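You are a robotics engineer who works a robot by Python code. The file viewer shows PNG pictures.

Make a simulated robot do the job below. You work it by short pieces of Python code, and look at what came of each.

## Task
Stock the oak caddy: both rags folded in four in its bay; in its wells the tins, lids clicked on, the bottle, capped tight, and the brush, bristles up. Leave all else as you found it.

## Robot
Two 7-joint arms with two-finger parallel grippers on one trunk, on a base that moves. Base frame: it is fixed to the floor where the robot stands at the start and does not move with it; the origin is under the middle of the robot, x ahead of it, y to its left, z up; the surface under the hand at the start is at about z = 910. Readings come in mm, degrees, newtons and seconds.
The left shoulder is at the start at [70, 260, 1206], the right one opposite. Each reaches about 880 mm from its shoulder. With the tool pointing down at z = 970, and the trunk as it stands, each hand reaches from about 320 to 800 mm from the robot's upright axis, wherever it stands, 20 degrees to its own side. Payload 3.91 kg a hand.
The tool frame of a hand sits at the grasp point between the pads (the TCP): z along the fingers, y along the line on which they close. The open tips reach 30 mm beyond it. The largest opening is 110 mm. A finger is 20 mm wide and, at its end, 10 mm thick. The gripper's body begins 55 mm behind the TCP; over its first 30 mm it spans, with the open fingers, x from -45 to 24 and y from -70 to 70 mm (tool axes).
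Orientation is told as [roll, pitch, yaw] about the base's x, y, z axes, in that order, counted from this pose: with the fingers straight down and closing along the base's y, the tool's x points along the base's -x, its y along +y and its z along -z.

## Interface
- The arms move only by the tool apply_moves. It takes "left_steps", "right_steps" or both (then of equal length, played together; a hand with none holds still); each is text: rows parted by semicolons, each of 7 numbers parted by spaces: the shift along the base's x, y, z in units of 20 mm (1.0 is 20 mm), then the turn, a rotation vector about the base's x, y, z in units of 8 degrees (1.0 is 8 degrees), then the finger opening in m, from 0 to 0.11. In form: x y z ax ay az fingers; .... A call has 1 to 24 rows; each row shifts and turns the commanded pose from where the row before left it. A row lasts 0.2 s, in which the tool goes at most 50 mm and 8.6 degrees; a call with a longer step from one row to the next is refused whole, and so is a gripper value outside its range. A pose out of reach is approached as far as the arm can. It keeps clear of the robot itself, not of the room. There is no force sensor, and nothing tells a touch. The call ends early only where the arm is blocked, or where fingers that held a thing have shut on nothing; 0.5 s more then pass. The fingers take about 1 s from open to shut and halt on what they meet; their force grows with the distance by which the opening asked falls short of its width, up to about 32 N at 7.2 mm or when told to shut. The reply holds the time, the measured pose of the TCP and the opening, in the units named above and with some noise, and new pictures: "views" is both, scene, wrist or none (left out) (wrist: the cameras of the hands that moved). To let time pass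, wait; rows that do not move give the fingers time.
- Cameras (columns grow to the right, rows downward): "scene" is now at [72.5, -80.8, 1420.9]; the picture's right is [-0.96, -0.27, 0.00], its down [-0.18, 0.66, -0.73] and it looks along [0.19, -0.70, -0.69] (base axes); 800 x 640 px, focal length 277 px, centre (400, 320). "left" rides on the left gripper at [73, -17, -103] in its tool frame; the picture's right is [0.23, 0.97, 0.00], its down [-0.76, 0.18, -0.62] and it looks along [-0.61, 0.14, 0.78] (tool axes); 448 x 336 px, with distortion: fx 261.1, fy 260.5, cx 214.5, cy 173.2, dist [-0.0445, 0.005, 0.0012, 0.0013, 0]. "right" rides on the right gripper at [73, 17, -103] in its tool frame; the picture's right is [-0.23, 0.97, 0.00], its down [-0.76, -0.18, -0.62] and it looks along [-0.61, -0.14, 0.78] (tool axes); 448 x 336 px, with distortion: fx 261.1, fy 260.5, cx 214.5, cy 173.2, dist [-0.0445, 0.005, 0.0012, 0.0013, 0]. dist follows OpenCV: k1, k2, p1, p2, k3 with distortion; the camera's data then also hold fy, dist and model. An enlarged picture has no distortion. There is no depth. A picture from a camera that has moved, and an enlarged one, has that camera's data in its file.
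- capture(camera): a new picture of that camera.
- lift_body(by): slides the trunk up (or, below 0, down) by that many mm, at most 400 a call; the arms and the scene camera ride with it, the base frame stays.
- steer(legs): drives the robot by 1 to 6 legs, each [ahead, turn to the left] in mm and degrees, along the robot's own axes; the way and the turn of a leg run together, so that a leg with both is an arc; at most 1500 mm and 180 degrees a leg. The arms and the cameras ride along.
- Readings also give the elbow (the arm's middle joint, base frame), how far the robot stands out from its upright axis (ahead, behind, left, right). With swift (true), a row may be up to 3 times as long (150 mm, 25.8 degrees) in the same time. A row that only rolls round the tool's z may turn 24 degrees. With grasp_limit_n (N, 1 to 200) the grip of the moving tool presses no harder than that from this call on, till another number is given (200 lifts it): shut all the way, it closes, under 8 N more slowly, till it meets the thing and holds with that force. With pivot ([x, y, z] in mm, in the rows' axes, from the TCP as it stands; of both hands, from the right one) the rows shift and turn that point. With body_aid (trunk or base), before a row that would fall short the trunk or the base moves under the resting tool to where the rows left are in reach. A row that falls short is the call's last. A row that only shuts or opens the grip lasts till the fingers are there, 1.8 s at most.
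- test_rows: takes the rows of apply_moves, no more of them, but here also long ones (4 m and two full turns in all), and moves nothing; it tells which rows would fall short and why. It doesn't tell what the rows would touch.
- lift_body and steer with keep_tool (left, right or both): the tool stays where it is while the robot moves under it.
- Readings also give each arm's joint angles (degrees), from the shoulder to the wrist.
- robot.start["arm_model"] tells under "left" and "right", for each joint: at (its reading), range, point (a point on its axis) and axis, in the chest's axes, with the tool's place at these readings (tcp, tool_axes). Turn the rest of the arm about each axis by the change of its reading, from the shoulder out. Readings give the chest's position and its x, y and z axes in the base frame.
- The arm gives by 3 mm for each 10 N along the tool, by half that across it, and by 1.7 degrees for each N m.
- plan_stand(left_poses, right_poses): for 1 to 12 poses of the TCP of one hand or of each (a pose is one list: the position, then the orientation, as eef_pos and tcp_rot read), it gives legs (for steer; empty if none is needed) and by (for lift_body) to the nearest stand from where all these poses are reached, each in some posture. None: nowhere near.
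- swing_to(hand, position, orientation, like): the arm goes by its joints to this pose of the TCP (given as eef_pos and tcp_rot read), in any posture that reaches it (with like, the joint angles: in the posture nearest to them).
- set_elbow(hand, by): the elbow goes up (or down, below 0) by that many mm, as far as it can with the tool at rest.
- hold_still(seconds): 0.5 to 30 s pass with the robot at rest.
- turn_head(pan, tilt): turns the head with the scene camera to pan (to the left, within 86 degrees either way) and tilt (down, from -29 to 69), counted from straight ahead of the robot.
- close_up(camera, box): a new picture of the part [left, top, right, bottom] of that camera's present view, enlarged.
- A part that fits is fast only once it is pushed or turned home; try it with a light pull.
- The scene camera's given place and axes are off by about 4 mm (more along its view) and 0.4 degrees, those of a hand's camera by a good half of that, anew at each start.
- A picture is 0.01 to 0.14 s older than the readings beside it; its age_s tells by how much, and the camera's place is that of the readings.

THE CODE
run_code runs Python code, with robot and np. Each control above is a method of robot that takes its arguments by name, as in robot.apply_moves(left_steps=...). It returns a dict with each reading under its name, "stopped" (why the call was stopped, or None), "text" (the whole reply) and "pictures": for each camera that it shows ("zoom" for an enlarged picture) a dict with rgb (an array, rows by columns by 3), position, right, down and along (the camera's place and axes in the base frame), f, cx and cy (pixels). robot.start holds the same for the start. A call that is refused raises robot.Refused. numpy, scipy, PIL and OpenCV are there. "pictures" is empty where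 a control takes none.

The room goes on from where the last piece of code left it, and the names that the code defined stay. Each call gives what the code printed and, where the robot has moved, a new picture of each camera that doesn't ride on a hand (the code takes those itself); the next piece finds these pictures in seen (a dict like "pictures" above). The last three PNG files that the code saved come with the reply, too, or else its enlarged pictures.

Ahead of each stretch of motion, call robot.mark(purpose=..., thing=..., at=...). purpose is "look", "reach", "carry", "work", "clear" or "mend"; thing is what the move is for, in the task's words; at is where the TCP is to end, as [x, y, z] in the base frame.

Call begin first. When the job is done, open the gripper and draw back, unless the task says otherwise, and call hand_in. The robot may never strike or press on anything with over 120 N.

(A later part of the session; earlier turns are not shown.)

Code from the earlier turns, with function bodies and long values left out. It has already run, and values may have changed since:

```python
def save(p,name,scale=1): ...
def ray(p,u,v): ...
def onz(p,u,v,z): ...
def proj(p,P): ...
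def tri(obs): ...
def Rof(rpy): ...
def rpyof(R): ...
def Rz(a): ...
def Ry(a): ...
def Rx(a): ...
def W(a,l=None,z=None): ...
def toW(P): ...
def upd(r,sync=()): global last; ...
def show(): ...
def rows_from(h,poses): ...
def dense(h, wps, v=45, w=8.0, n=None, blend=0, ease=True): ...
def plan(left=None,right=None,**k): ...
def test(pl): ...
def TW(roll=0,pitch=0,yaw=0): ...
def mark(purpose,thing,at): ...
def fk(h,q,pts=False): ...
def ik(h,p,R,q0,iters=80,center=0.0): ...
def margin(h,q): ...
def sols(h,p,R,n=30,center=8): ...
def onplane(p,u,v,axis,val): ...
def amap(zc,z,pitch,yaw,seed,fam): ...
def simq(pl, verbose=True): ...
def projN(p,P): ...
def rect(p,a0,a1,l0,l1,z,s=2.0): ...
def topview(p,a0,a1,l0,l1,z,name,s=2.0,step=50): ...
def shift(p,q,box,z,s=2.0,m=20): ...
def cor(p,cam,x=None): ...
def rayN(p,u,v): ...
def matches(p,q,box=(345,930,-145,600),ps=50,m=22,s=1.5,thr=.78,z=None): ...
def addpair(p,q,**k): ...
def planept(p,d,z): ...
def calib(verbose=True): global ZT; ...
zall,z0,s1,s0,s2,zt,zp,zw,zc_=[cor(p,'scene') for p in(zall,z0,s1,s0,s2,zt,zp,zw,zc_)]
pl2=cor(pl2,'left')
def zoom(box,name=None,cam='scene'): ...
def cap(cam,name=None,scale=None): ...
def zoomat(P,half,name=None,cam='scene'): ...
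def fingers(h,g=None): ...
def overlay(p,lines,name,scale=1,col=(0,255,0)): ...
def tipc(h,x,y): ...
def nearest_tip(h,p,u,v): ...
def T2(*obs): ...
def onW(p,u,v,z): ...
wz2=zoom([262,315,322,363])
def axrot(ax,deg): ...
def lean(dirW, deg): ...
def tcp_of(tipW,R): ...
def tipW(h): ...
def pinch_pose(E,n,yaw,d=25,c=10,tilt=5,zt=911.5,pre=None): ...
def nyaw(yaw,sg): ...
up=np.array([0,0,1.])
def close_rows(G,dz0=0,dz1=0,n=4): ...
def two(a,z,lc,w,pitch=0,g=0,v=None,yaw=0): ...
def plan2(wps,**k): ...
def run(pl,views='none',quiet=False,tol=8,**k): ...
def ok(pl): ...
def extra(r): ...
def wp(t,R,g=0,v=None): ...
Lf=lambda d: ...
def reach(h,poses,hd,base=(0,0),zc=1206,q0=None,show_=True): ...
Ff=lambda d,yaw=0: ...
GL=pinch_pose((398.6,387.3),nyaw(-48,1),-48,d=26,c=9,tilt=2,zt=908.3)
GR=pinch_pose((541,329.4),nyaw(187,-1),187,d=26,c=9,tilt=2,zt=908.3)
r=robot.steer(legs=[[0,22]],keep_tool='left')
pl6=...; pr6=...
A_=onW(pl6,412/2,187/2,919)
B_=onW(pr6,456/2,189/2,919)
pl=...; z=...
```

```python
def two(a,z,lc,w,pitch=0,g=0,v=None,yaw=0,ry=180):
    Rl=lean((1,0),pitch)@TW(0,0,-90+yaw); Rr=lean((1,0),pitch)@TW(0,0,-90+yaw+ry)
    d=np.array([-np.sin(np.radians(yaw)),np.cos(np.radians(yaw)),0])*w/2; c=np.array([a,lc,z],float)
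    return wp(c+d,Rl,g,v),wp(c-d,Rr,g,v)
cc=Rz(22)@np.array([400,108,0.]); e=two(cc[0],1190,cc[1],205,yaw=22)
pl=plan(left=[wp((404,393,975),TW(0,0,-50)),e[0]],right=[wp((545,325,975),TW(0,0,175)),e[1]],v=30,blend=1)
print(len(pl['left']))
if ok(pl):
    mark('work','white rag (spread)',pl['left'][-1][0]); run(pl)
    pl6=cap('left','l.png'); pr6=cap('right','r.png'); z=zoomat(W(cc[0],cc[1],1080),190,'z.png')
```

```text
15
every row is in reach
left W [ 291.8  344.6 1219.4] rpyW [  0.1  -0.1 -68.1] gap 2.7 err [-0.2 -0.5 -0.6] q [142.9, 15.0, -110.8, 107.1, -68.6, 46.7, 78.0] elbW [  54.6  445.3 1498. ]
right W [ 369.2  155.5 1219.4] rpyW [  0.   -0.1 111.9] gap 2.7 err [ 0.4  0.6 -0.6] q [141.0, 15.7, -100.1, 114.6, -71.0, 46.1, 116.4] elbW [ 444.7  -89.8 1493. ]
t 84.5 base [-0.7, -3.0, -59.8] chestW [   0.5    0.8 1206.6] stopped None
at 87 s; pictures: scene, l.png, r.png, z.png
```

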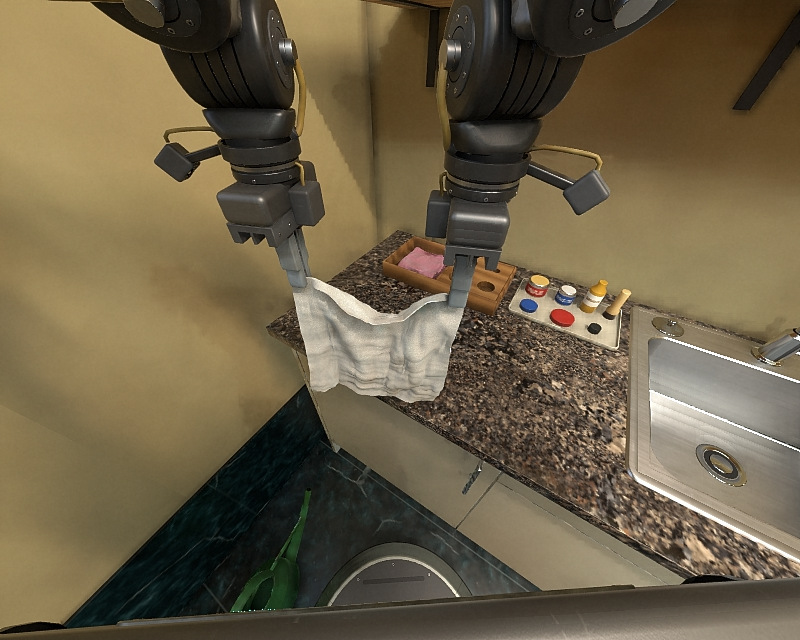

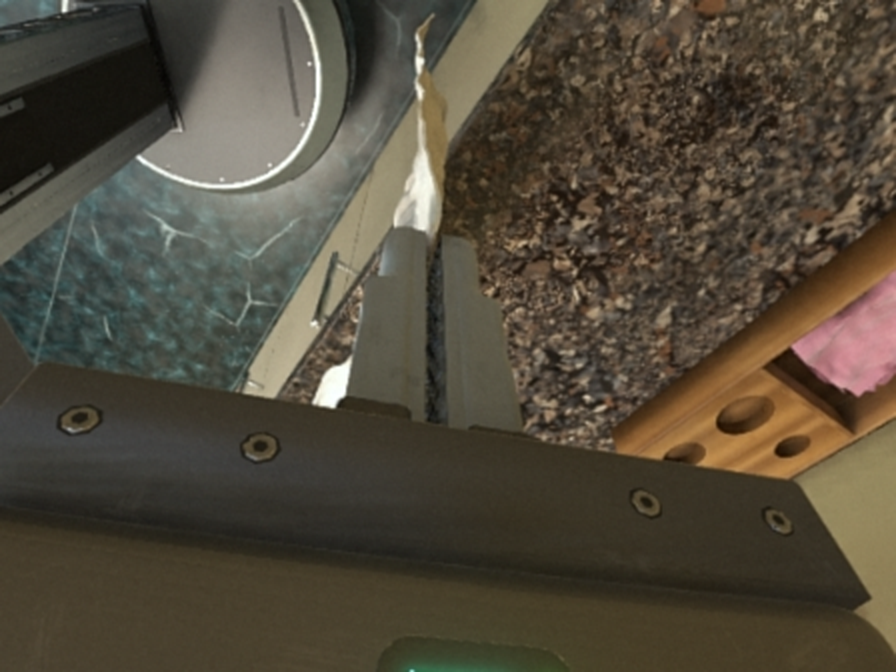

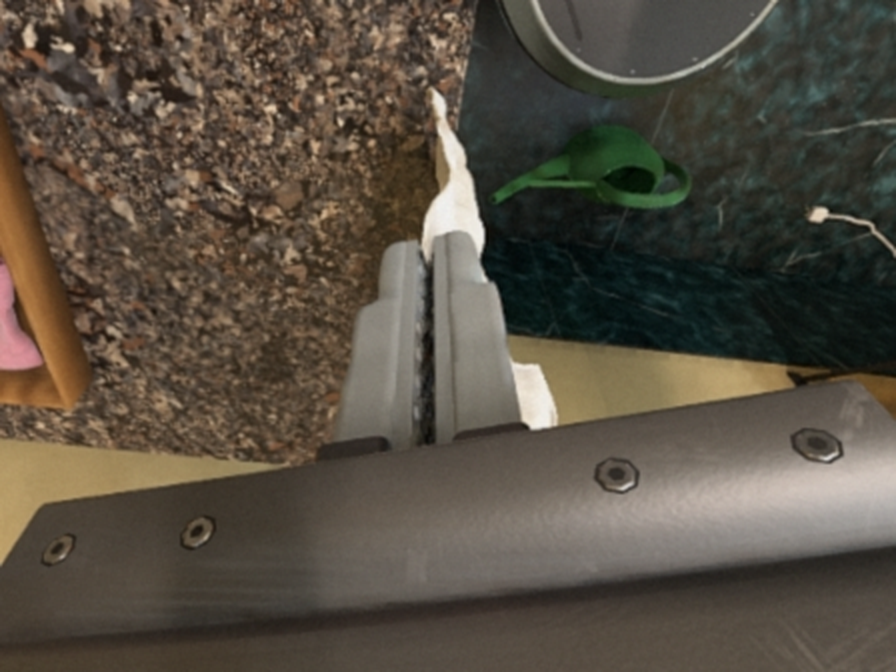

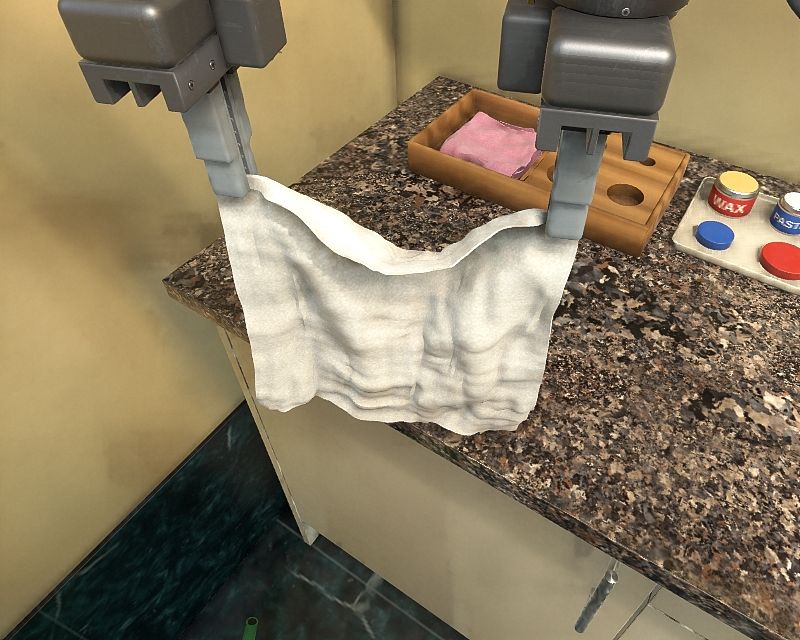

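```python
print(T2((z,260,405),(pl6,433/2,14/2)),T2((z,524,422),(pr6,434/2,88/2)),tipW('left'),tipW('right'))
zt2=zoom([505,262,640,370],'zt2.png'); zall2=zoom([300,230,680,534])
mark('work','white rag (lay flat)',W(400,210,1220))
r=robot.steer(legs=[[0,-22]]); upd(r,('left','right')); print(extra(r)); show()
```

```text
(array([271.2, 376.4, 935.3]), array([1.3, 1.3])) (array([368. , 153.9, 972.7]), array([0.8, 0.8])) [ 291.9  344.5 1189.4] [ 369.2  155.6 1189.4]
[]
left W [ 399.4  211.8 1219.2] rpyW [  0.1  -0.1 -90. ] gap 2.7 err [0. 0. 0.] q [142.8, 14.9, -110.8, 106.9, -68.7, 46.7, 77.8] elbW [ 217.4  392.6 1497. ]
right W [ 400.3    7.4 1220.1] rpyW [ 0.1  0.  90. ] gap 2.7 err [0. 0. 0.] q [141.0, 15.6, -100.1, 114.4, -71.1, 46.2, 116.1] elbW [ 378.6 -248.9 1493. ]
t 88.8 base [-2.6, 4.4, -81.7] chestW [  -0.     1.3 1206.7] stopped None
at 89 s; pictures: scene, zt2.png
```

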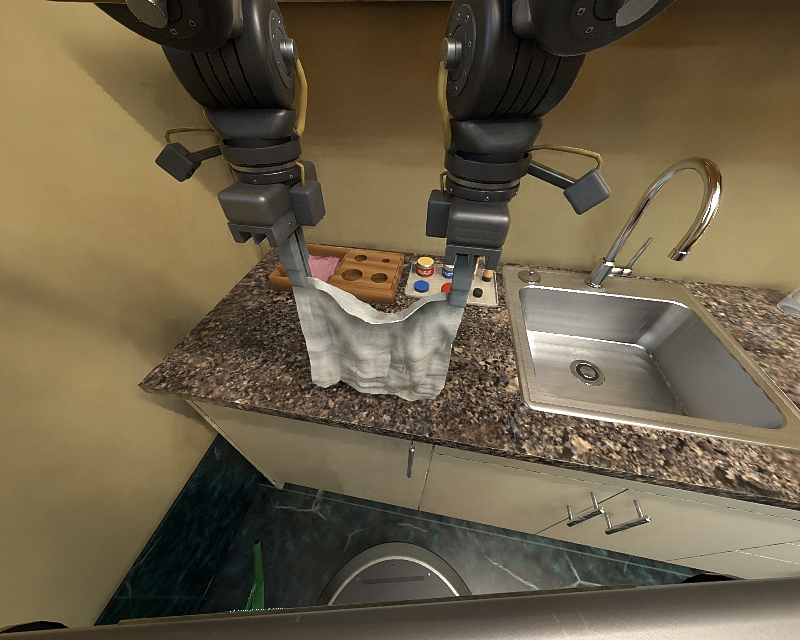

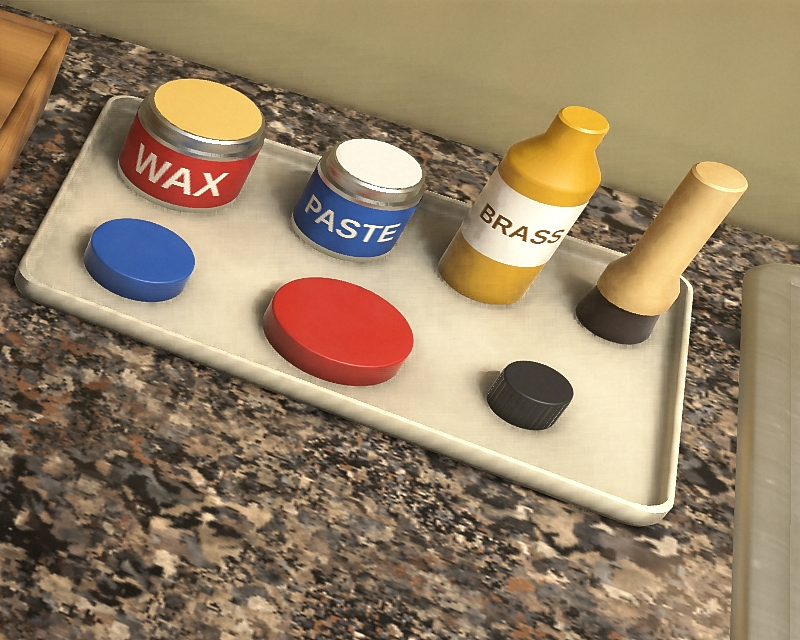

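```python
pl=plan2([two(325,1165,112,229)],v=30)
if ok(pl):
    run(pl)
    pl5=cap('left','l.png'); pr5=cap('right','r.png'); z=zoomat(W(330,112,1060),190,'z.png')
```

```text
every row is in reach
left W [ 325.2  225.4 1195. ] rpyW [  0.2  -0.1 -89.9] gap 2.7 err [ 0.2 -1.1  0. ] q [142.7, 23.7, -103.4, 126.2, -66.1, 43.3, 92.4] elbW [ 192.4  443.5 1488. ]
right W [ 325.7   -3.7 1194.8] rpyW [ 0.  -0.1 90. ] gap 2.7 err [ 0.7 -1.2 -0.2] q [139.1, 16.4, -89.5, 129.9, -65.4, 44.1, 137.6] elbW [ 384.9 -252.3 1488. ]
t 91.4 base [-2.6, 4.4, -81.7] chestW [   0.4    0.1 1206.7] stopped None
at 94 s; pictures: scene, l.png, r.png, z.png
```

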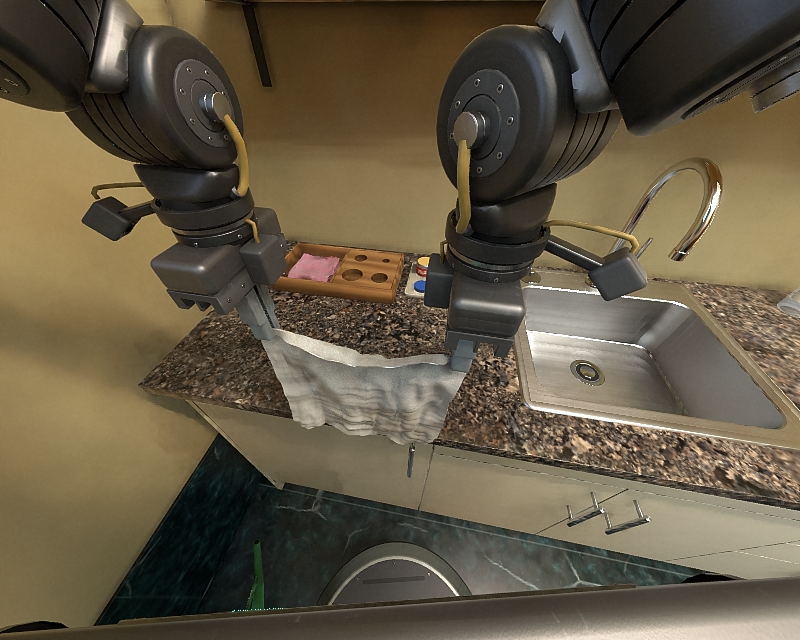

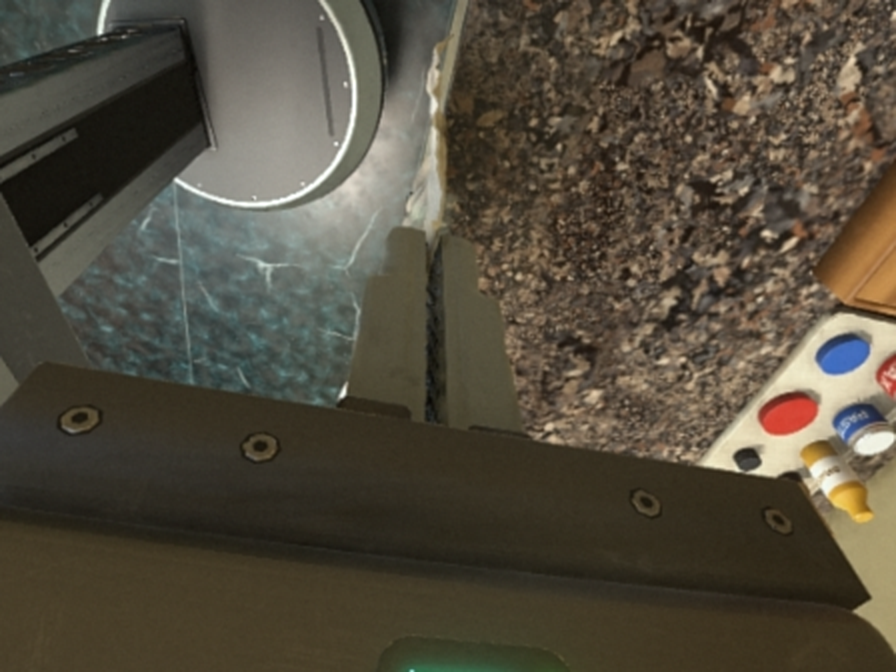

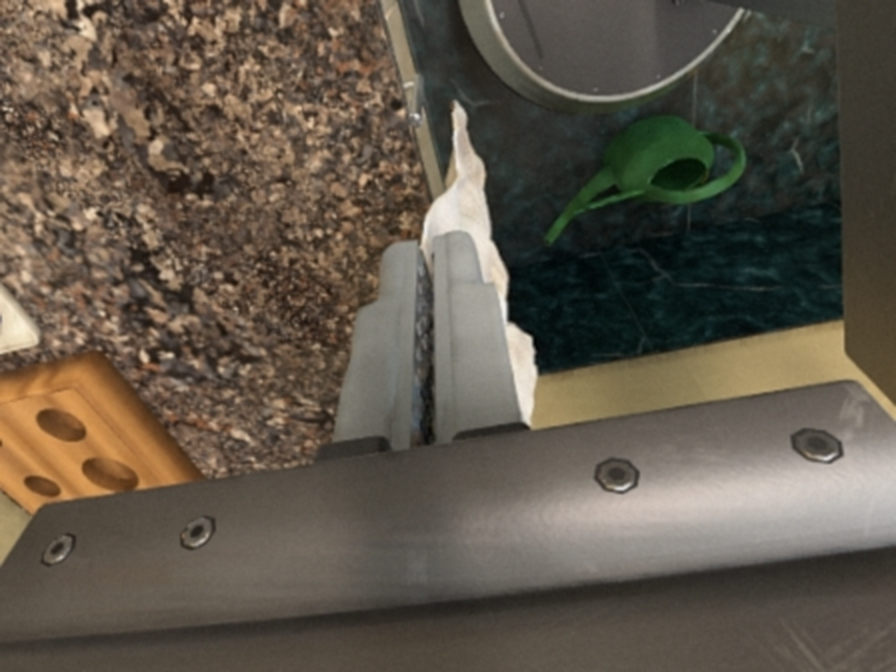

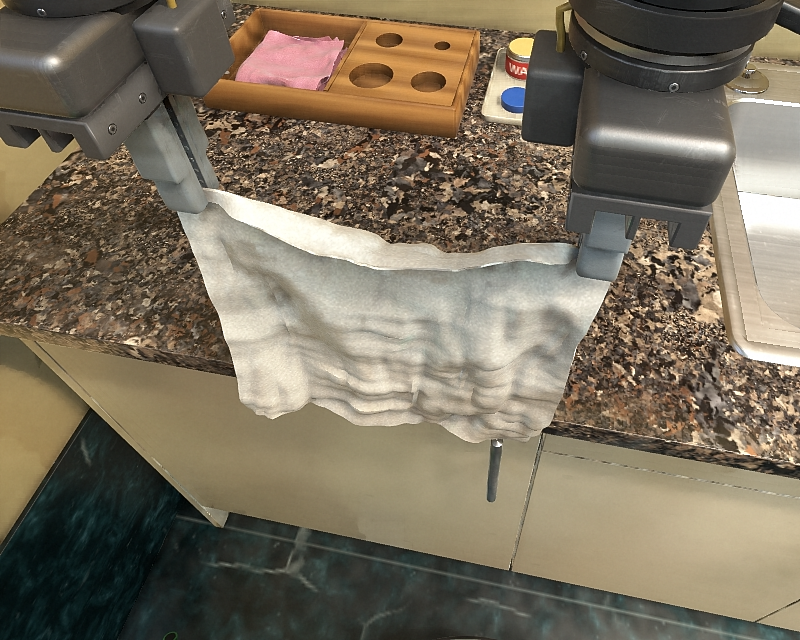

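```python
pl=plan2([two(320,1122,112,233),two(400,1085,112,235),two(470,1040,112,235),two(540,975,112,235,pitch=3),two(622,925,112,235,pitch=8)],v=28,blend=1)
if ok(pl):
    run(pl)
    pl5=cap('left','l.png'); z=zoomat(W(500,112,915),140,'z.png'); topview(z,330,680,-60,290,912,'t.png',s=2.5)
```

```text
every row is in reach
left W [617.7 227.8 954.9] rpyW [  7.9   0.  -90. ] gap 2.7 err [-0.1 -1.7  0.2] q [105.5, -0.7, -126.8, 64.7, -57.0, 22.8, 56.1] elbW [ 371.2  329.1 1290. ]
right W [618.2  -7.  955. ] rpyW [-7.8  0.1 90.2] gap 2.7 err [ 0.4 -1.5  0.3] q [108.5, 13.1, -123.1, 87.7, -61.7, 11.3, 87.8] elbW [ 494.3 -208.6 1310. ]
t 99.2 base [-2.6, 4.4, -81.7] chestW [  -0.     0.3 1206.9] stopped None
at 99 s; pictures: scene, l.png, z.png, t.png
```

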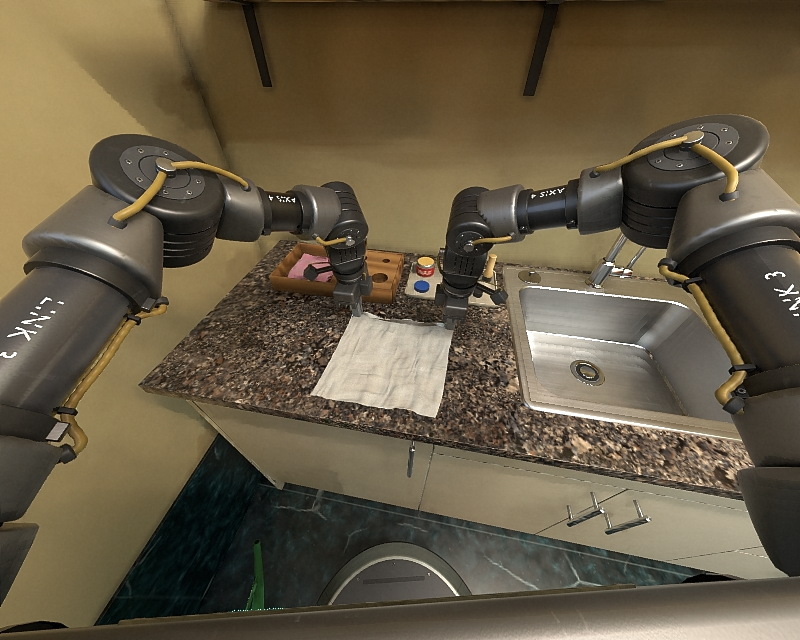

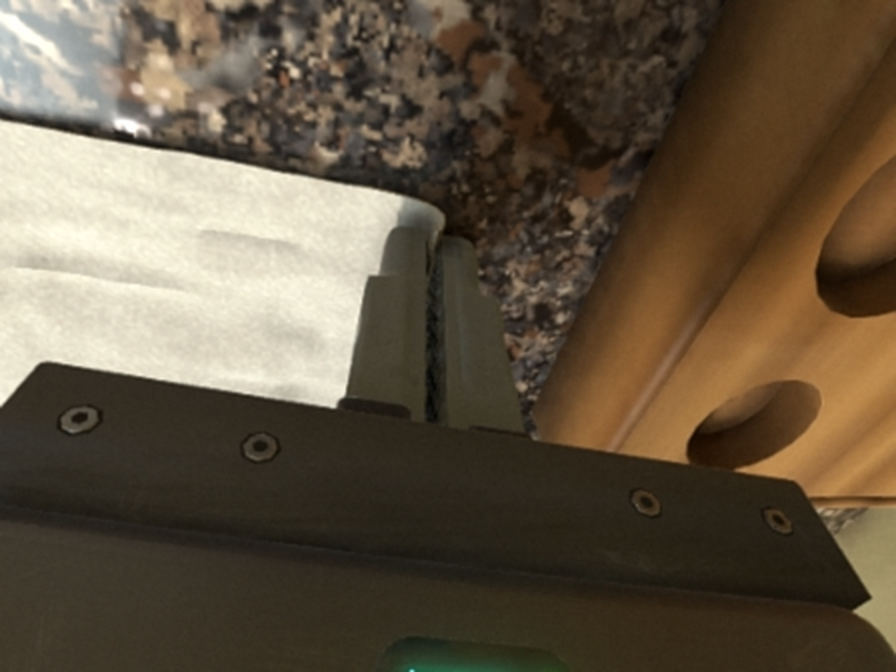

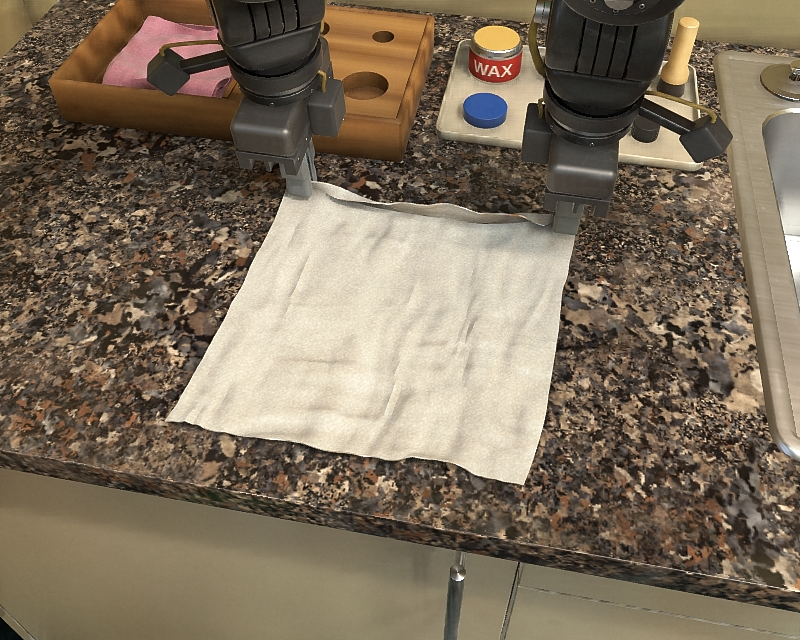

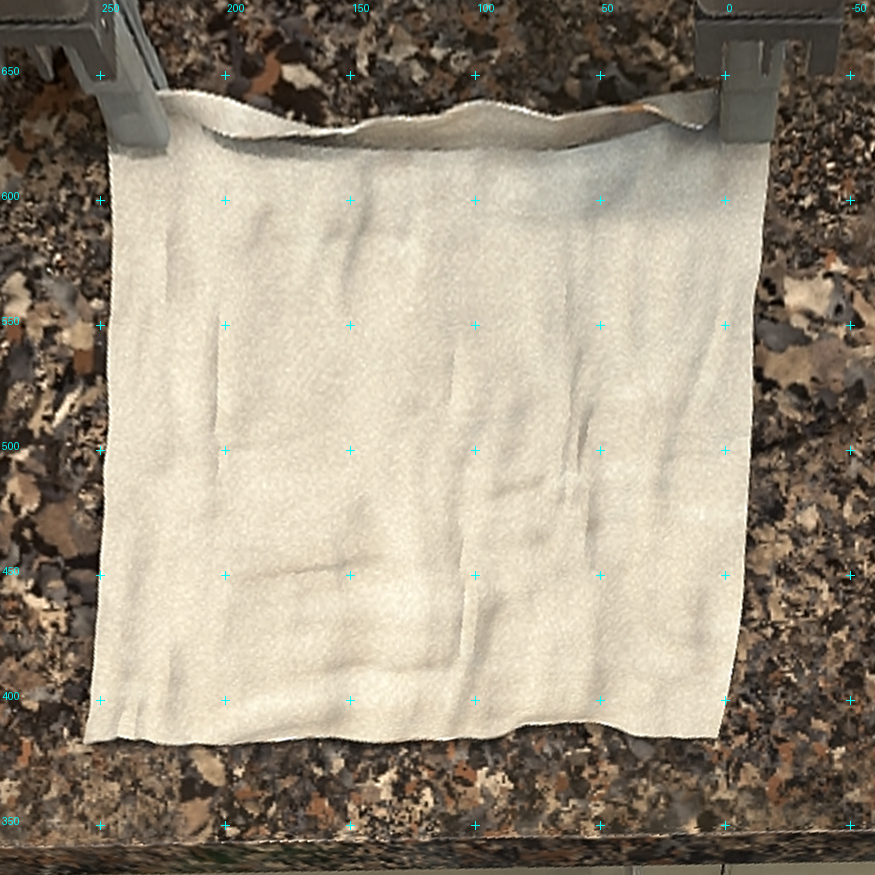

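```python
pl=plan2([two(583,985,114,235,pitch=8),two(517,1022,118,235,pitch=7),two(450,1002,121,235,pitch=5),two(400,955,123,235,pitch=2),two(398,938,123,235,pitch=0)],v=24,blend=.8)
if ok(pl):
    mark('work','white rag (first fold)',pl['left'][-1][0]); run(pl)
    pl5=cap('left','l.png'); pr5=cap('right','r.png'); z=zoomat(W(440,123,915),130,'z.png')
```

```text
every row is in reach
left W [398.4 239.1 968.4] rpyW [ -0.2  -0.1 -89.8] gap 2.7 err [ 0.4 -1.4  0.4] q [112.9, 17.8, -117.4, 119.5, -62.1, 9.7, 85.3] elbW [ 320.4  438.7 1337. ]
right W [398.5   3.8 967.5] rpyW [-0.1 -0.1 90. ] gap 2.7 err [ 0.5 -1.7 -0.5] q [111.2, 10.9, -111.4, 127.5, -64.0, 6.3, 128.0] elbW [ 485.7 -192.3 1332. ]
t 102.6 base [-2.6, 4.4, -81.7] chestW [   0.4    0.2 1206.5] stopped None
at 103 s; pictures: scene, l.png, r.png, z.png
```

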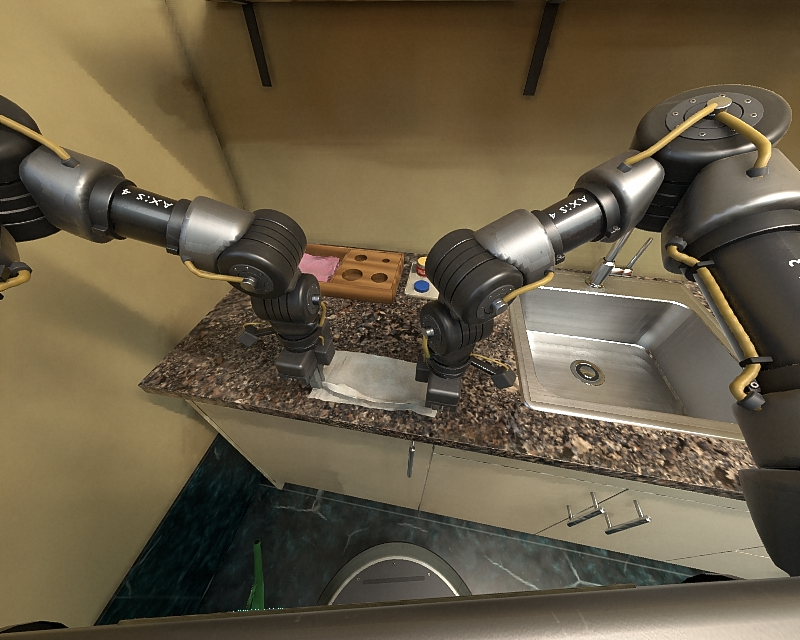

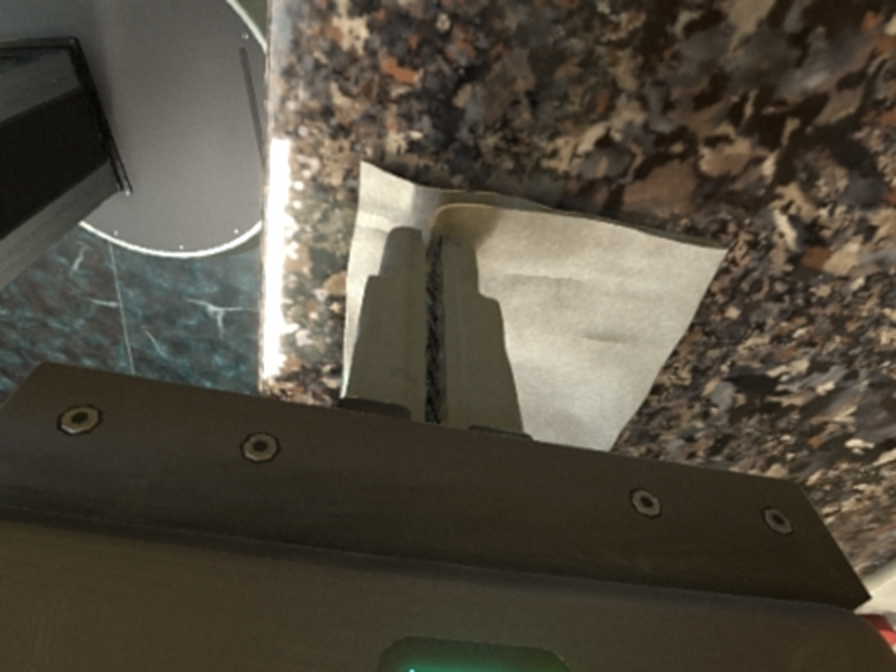

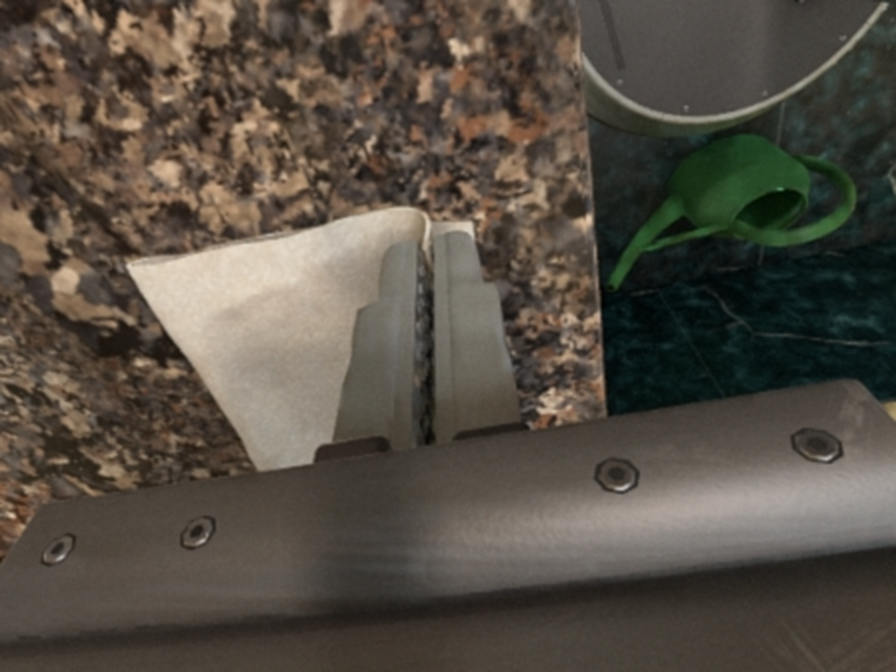

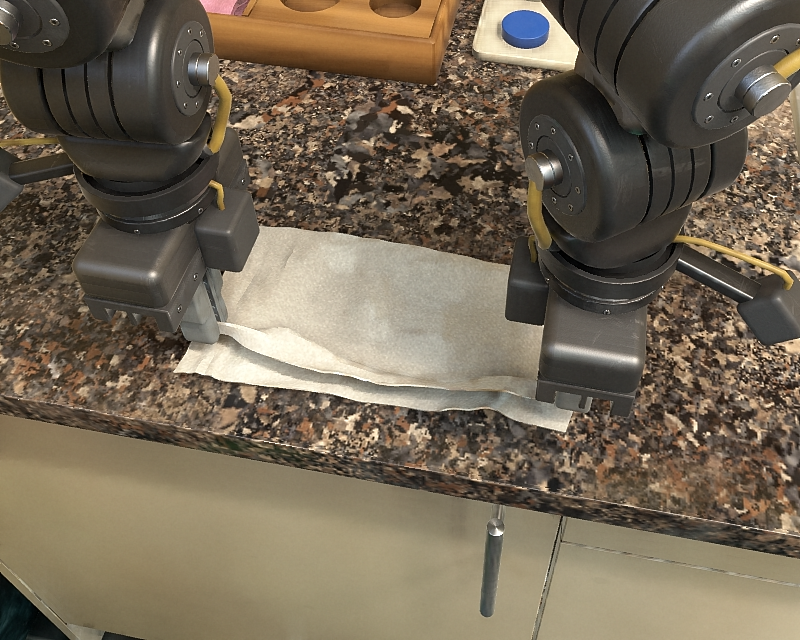

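```python
cL=onW(pl5,361/2,161/2,913); cR=onW(pr5,473/2,222/2,913); fL=onW(pl5,726/2,250/2,914); fR=onW(pr5,128/2,264/2,914)
print(cL,cR,fL,fR)
aT=(cL[0]+cR[0])/2+19; print(aT)
S=[two(aT,930,123,235),two(aT,928,123,235,g=14),two(aT-1,928,123,235,g=30),two(aT-3,930,123,235,g=40),two(aT-4,945,123,235,g=42),two(aT,975,123,235,g=42)]
pl={'left':[s[0] for s in S],'right':[s[1] for s in S]}
if ok(pl):
    mark('clear','white rag (first fold)',pl['left'][-1][0]); r=run(pl,quiet=True)
    pl=plan(left=[wp((440,250,1000),TW(0,0,-150),42),wp((442,255,985),TW(0,0,180),42)],right=[(W(450,-170,1060),TW(0,0,110),50)],blend=1)
    if not r.get('bad') and ok(pl):
        mark('reach','white rag (left end)',pl['left'][-1][0]); run(pl)
        pl5=cap('left','l.png'); z=zoomat(W(450,130,915),120,'z.png'); topview(z,340,560,-40,300,914,'t.png',s=2.5,step=25)
```

```text
[371.9 254.7 913. ] [385.2   4.6 913. ] [499.2 254.3 914. ] [502.5  -7.9 914. ]
397.5492165640378
every row is in reach
every row is in reach
left W [ 442.2  253.6 1014.7] rpyW [ -0.1   0.  179.9] gap 42.7 err [ 0.2 -1.4 -0.3] q [121.3, 15.7, -123.9, 110.5, -57.0, 20.0, -12.2] elbW [ 303.9  422.1 1386. ]
right W [ 449.7 -171.8 1059.8] rpyW [ -0.2  -0.2 109.9] gap 48.8 err [-0.3 -1.8 -0.2] q [127.5, 42.8, -114.6, 135.3, -72.0, 20.2, 83.8] elbW [ 423.  -407.3 1378. ]
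t 107.8 base [-2.6, 4.4, -81.7] chestW [   0.5    0.3 1207.6] stopped None
at 108 s; pictures: scene, l.png, z.png, t.png
```

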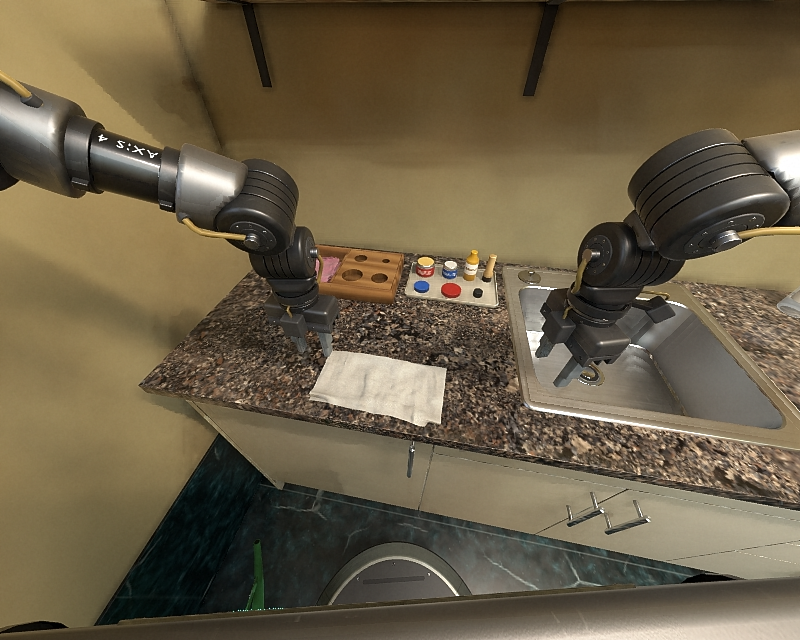

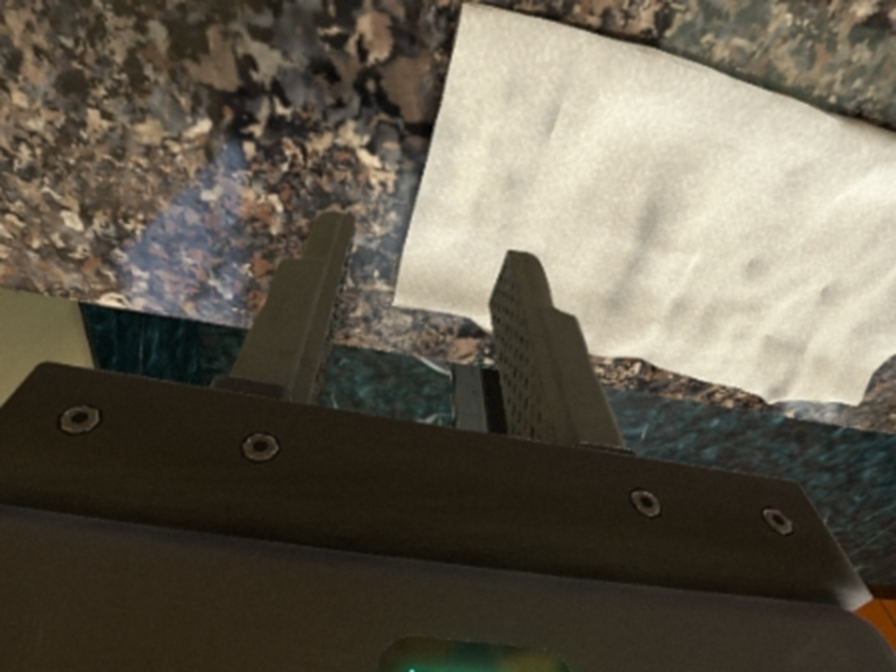

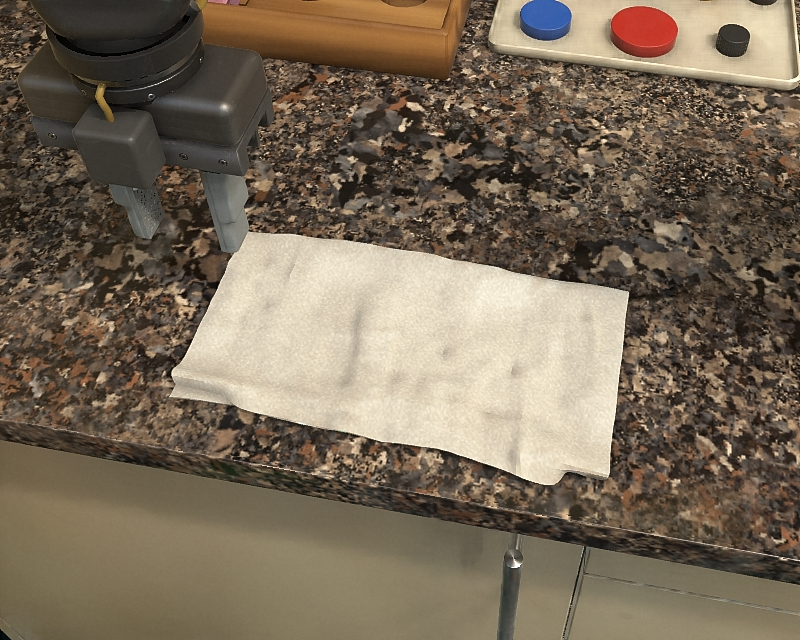

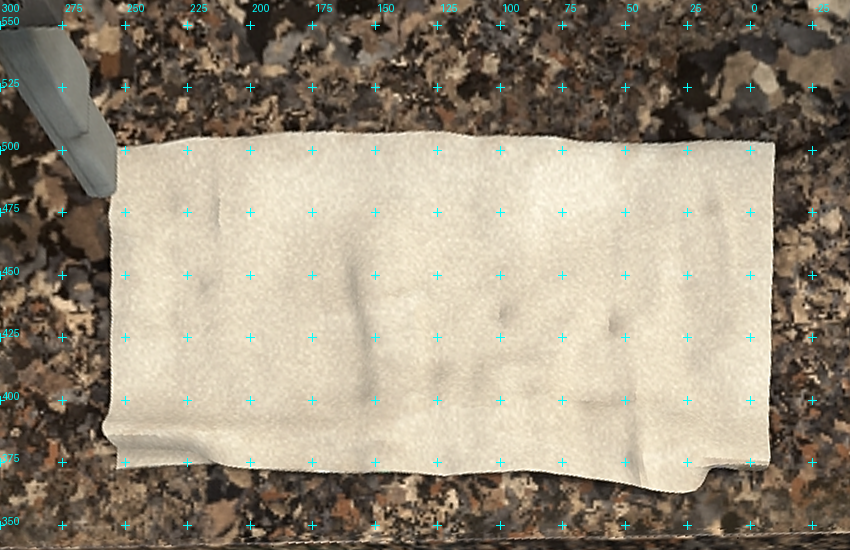

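```python
zoomat(W(385,10,915),33,'z0.png')
G=pinch_pose((436,255.5),(0,-1),180,d=32,c=8,tilt=3,zt=909.0)
G['p1']=G['p0']+(G['p1']-G['p0'])*0.5
pl=plan(left=[(G['p0']+up*14,G['R'],G['g']),(G['p0'],None,None,10)],v=30)
if ok(pl):
    run(pl); print(tipW('left'))
    mark('work','white rag (pinch end)',G['p1'])
    run({'left':close_rows(G,0,0)}); print(tipW('left'))
    pl5=cap('left','l.png'); z=zoomat(W(450,130,915),120); topview(z,340,560,-40,300,914,'t.png',s=2.5,step=25)
```

```text
every row is in reach
left W [436.4 243.6 941.4] rpyW [  2.7   0.1 180. ] gap 39.8 err [ 0.4 -1.4  2.4] q [111.7, 15.8, -125.1, 110.4, -53.4, 10.7, -12.3] elbW [ 328.3  430.4 1329. ]
right W [ 448.9 -172.4 1060.2] rpyW [ -0.2  -0.2 109.8] gap 48.8 err [-1.1 -2.4  0.2] q [127.5, 42.8, -114.6, 135.3, -72.0, 20.1, 83.9] elbW [ 423.  -407.3 1378. ]
t 109.2 base [-2.6, 4.4, -81.7] chestW [  -0.7   -0.3 1207.8] stopped None
[436.4 242.2 911.4]
left W [436.7 234.9 941.6] rpyW [  3.    0.  179.9] gap 5.2 err [ 0.7 -1.1  3. ] q [111.5, 14.9, -124.4, 110.3, -53.5, 10.8, -11.3] elbW [ 330.8  424.7 1328. ]
right W [ 449.3 -172.  1060. ] rpyW [ -0.2  -0.2 109.8] gap 48.8 err [-0.7 -2.   0. ] q [127.5, 42.8, -114.6, 135.3, -72.0, 20.1, 83.9] elbW [ 423.  -407.3 1378. ]
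t 110.4 base [-2.6, 4.4, -81.7] chestW [  -0.2    0.1 1207.6] stopped None
[436.7 233.4 911.6]
at 110 s; pictures: scene, z0.png, l.png, t.png
```

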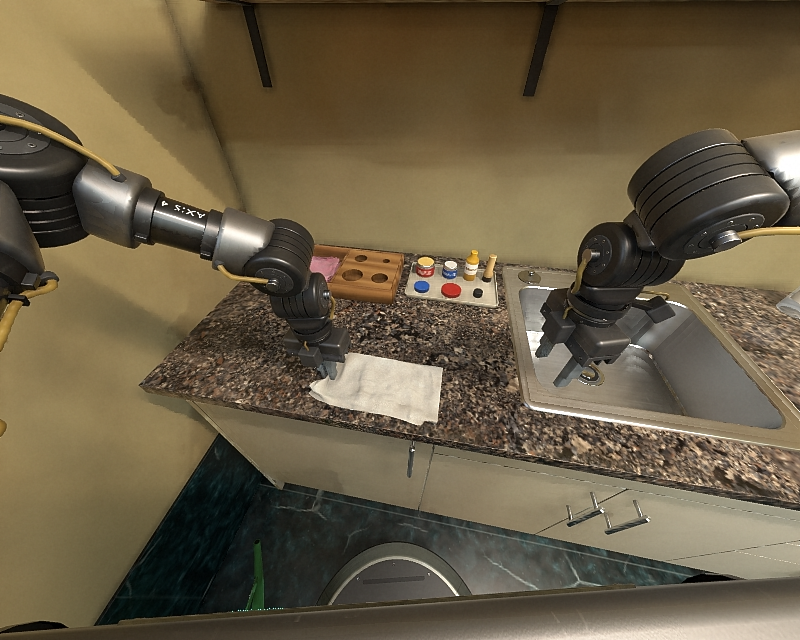

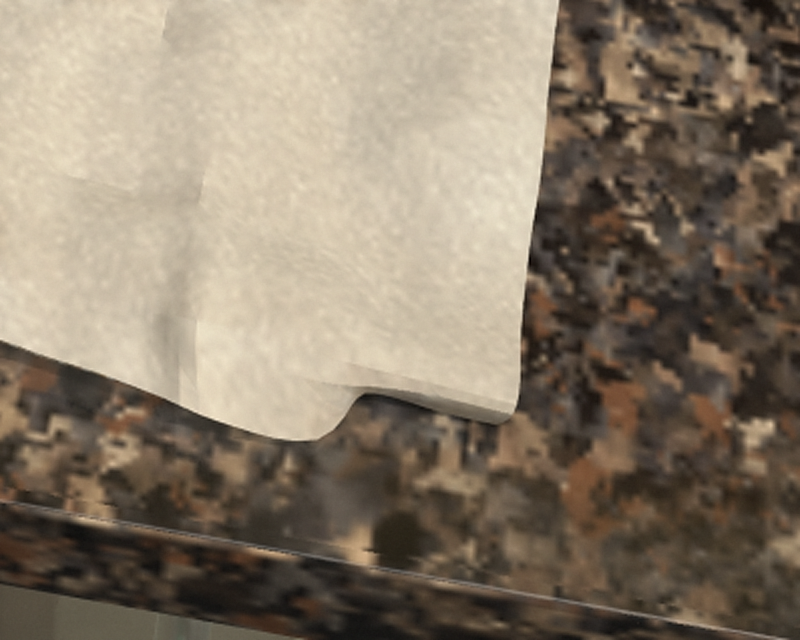

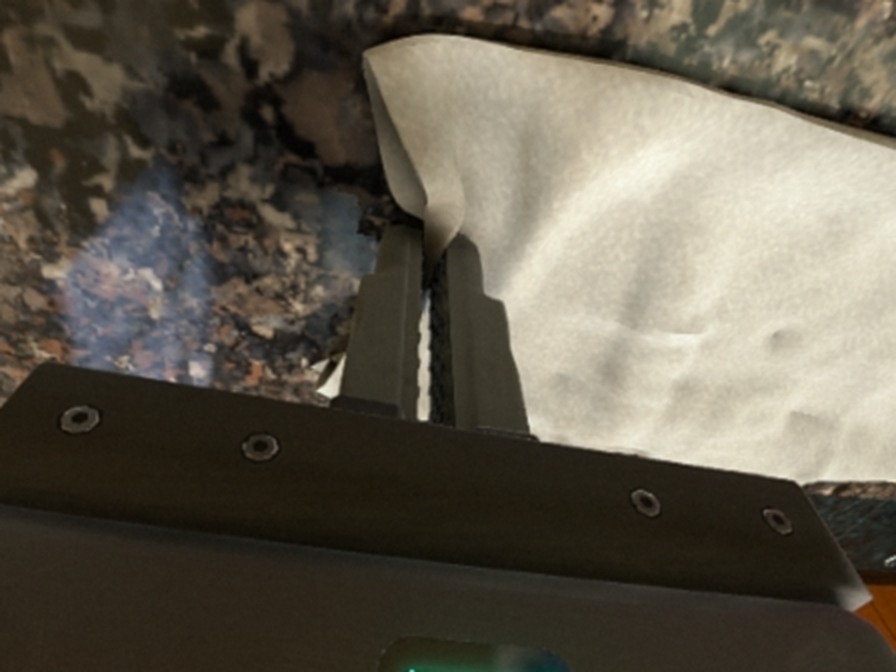

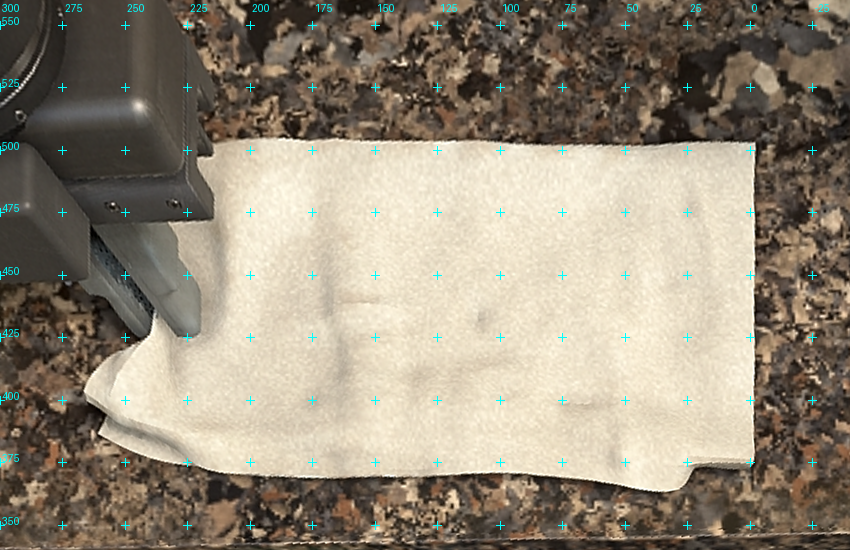

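```python
for fin in(12,9,6):
    pl=plan(left=[wp((436,229,940),Lf(-2)),wp((436,194,990),Lf(0)),wp((435,134,1015),Lf(fin*.4)),wp((434,76,992),Lf(fin*.8)),wp((433,38,945),Lf(fin))],v=24,blend=1)
    if ok(pl): break
else: raise SystemExit
mark('work','white rag (second fold)',pl['left'][-1][0])
run(pl)
pl5=cap('left','l.png'); z=zoomat(W(440,70,915),90,'z.png'); topview(z,340,560,-40,200,916,'t.png',s=3,step=25)
```

```text
every row is in reach
left W [432.8  30.5 973.7] rpyW [-11.7   0.2 180. ] gap 4.5 err [-0.2 -1.2 -0.6] q [114.6, -21.9, -114.8, 89.2, -68.5, 24.4, 4.2] elbW [ 352.1  182.6 1337. ]
right W [ 449.7 -171.9 1060. ] rpyW [ -0.2  -0.2 109.8] gap 48.8 err [-0.3 -1.9  0. ] q [127.6, 42.8, -114.6, 135.3, -72.0, 20.2, 83.8] elbW [ 423.  -407.3 1378. ]
t 113.8 base [-2.6, 4.4, -81.7] chestW [   0.4    0.3 1207.2] stopped None
at 114 s; pictures: scene, l.png, z.png, t.png
```

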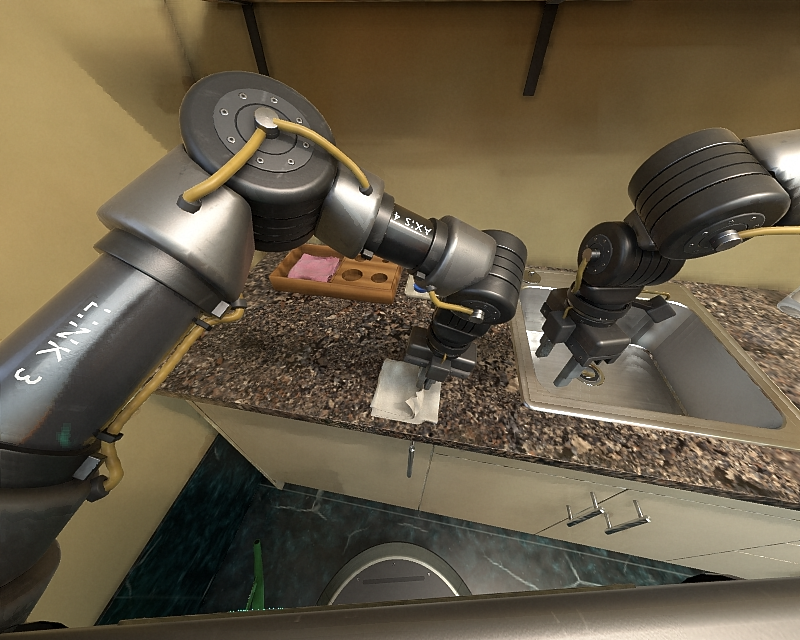

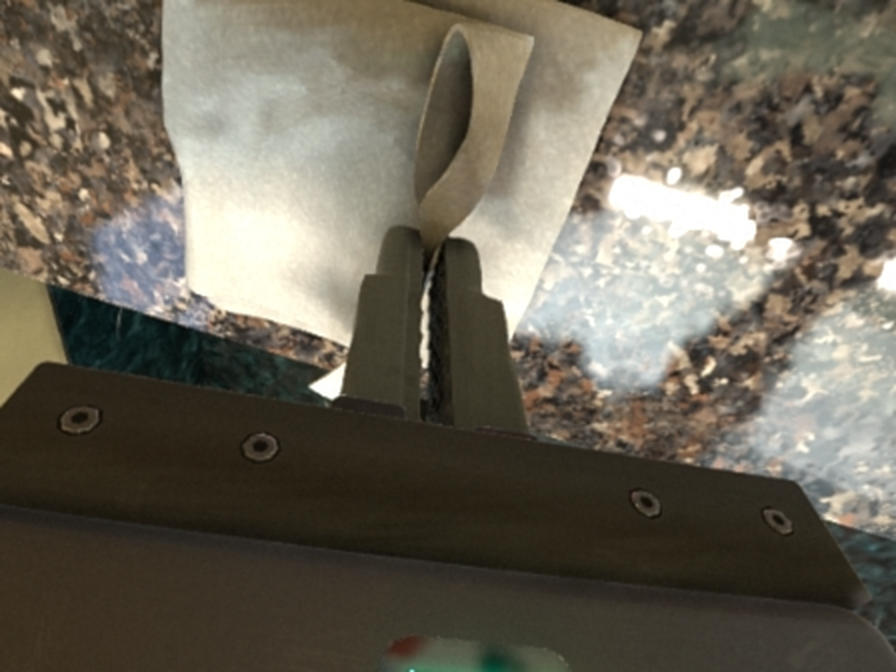

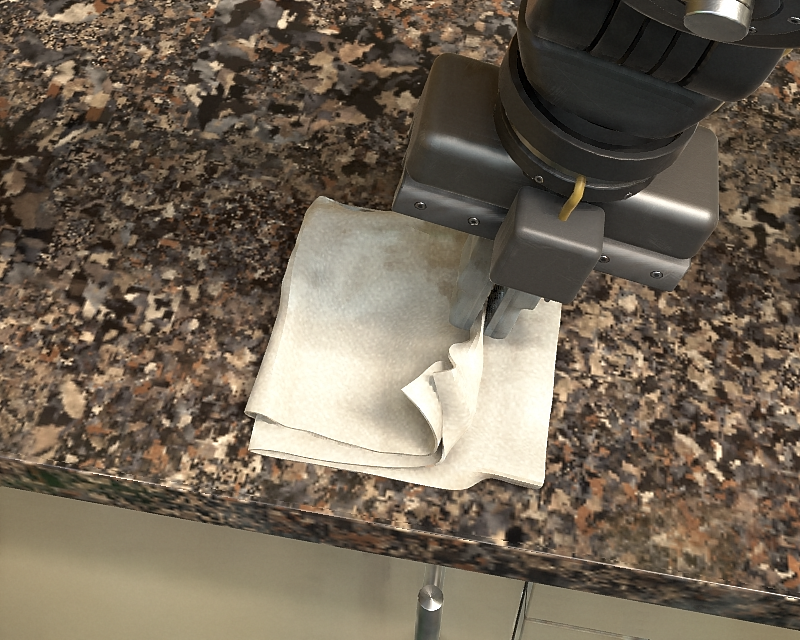

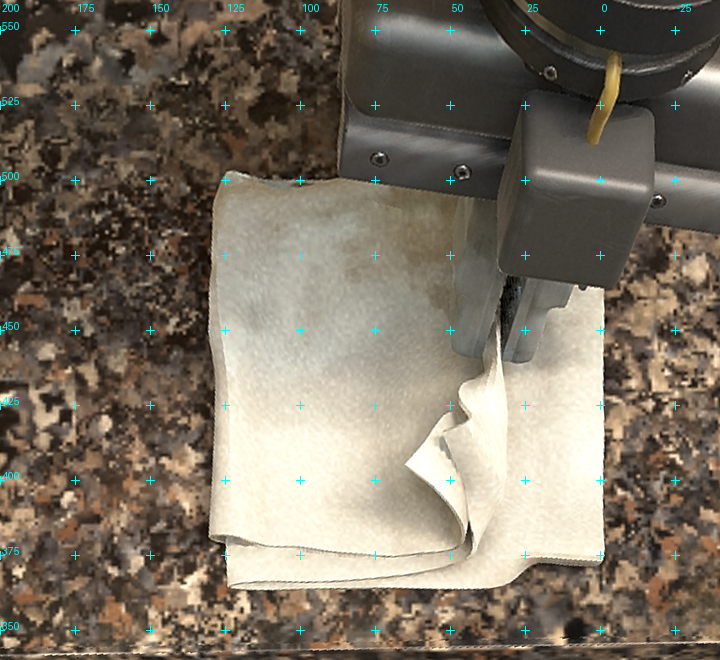

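```python
L=[wp((434,38,936),Lf(11),0),wp((434,37,932),Lf(10),14),wp((433,31,930),Lf(8),28),wp((432,19,928),Lf(4),34),wp((431,6,928),Lf(-1),36),wp((431,-6,934),Lf(-5),38),wp((431,-6,960),Lf(-6),40),wp((433,15,990),Lf(-5),42),wp((434,55,1000),Lf(-5),43),wp((434,95,997),Lf(-5),43),wp((434,122,985),Lf(-5),43)]
pl={'left':L}
if ok(pl):
    mark('clear','white rag (second fold)',L[-1][0]); run(pl)
    pl5=cap('left','l.png'); z=zoomat(W(440,70,915),90,'z.png'); topview(z,340,560,-40,200,916,'t.png',s=3,step=25)
```

```text
every row is in reach
left W [ 434.4  122.9 1014.4] rpyW [  5.2   0.  179.9] gap 42.1 err [ 0.4 -1.7 -0.5] q [113.8, 5.4, -108.3, 107.3, -62.3, 18.1, -0.6] elbW [ 345.1  359.7 1351. ]
right W [ 449.8 -172.4 1059.8] rpyW [ -0.2  -0.3 109.8] gap 48.8 err [-0.2 -2.4 -0.2] q [127.6, 42.8, -114.6, 135.3, -72.0, 20.2, 83.8] elbW [ 423.  -407.3 1378. ]
t 116.6 base [-2.6, 4.4, -81.7] chestW [   0.4   -0.2 1207.2] stopped None
at 117 s; pictures: scene, l.png, z.png, t.png
```

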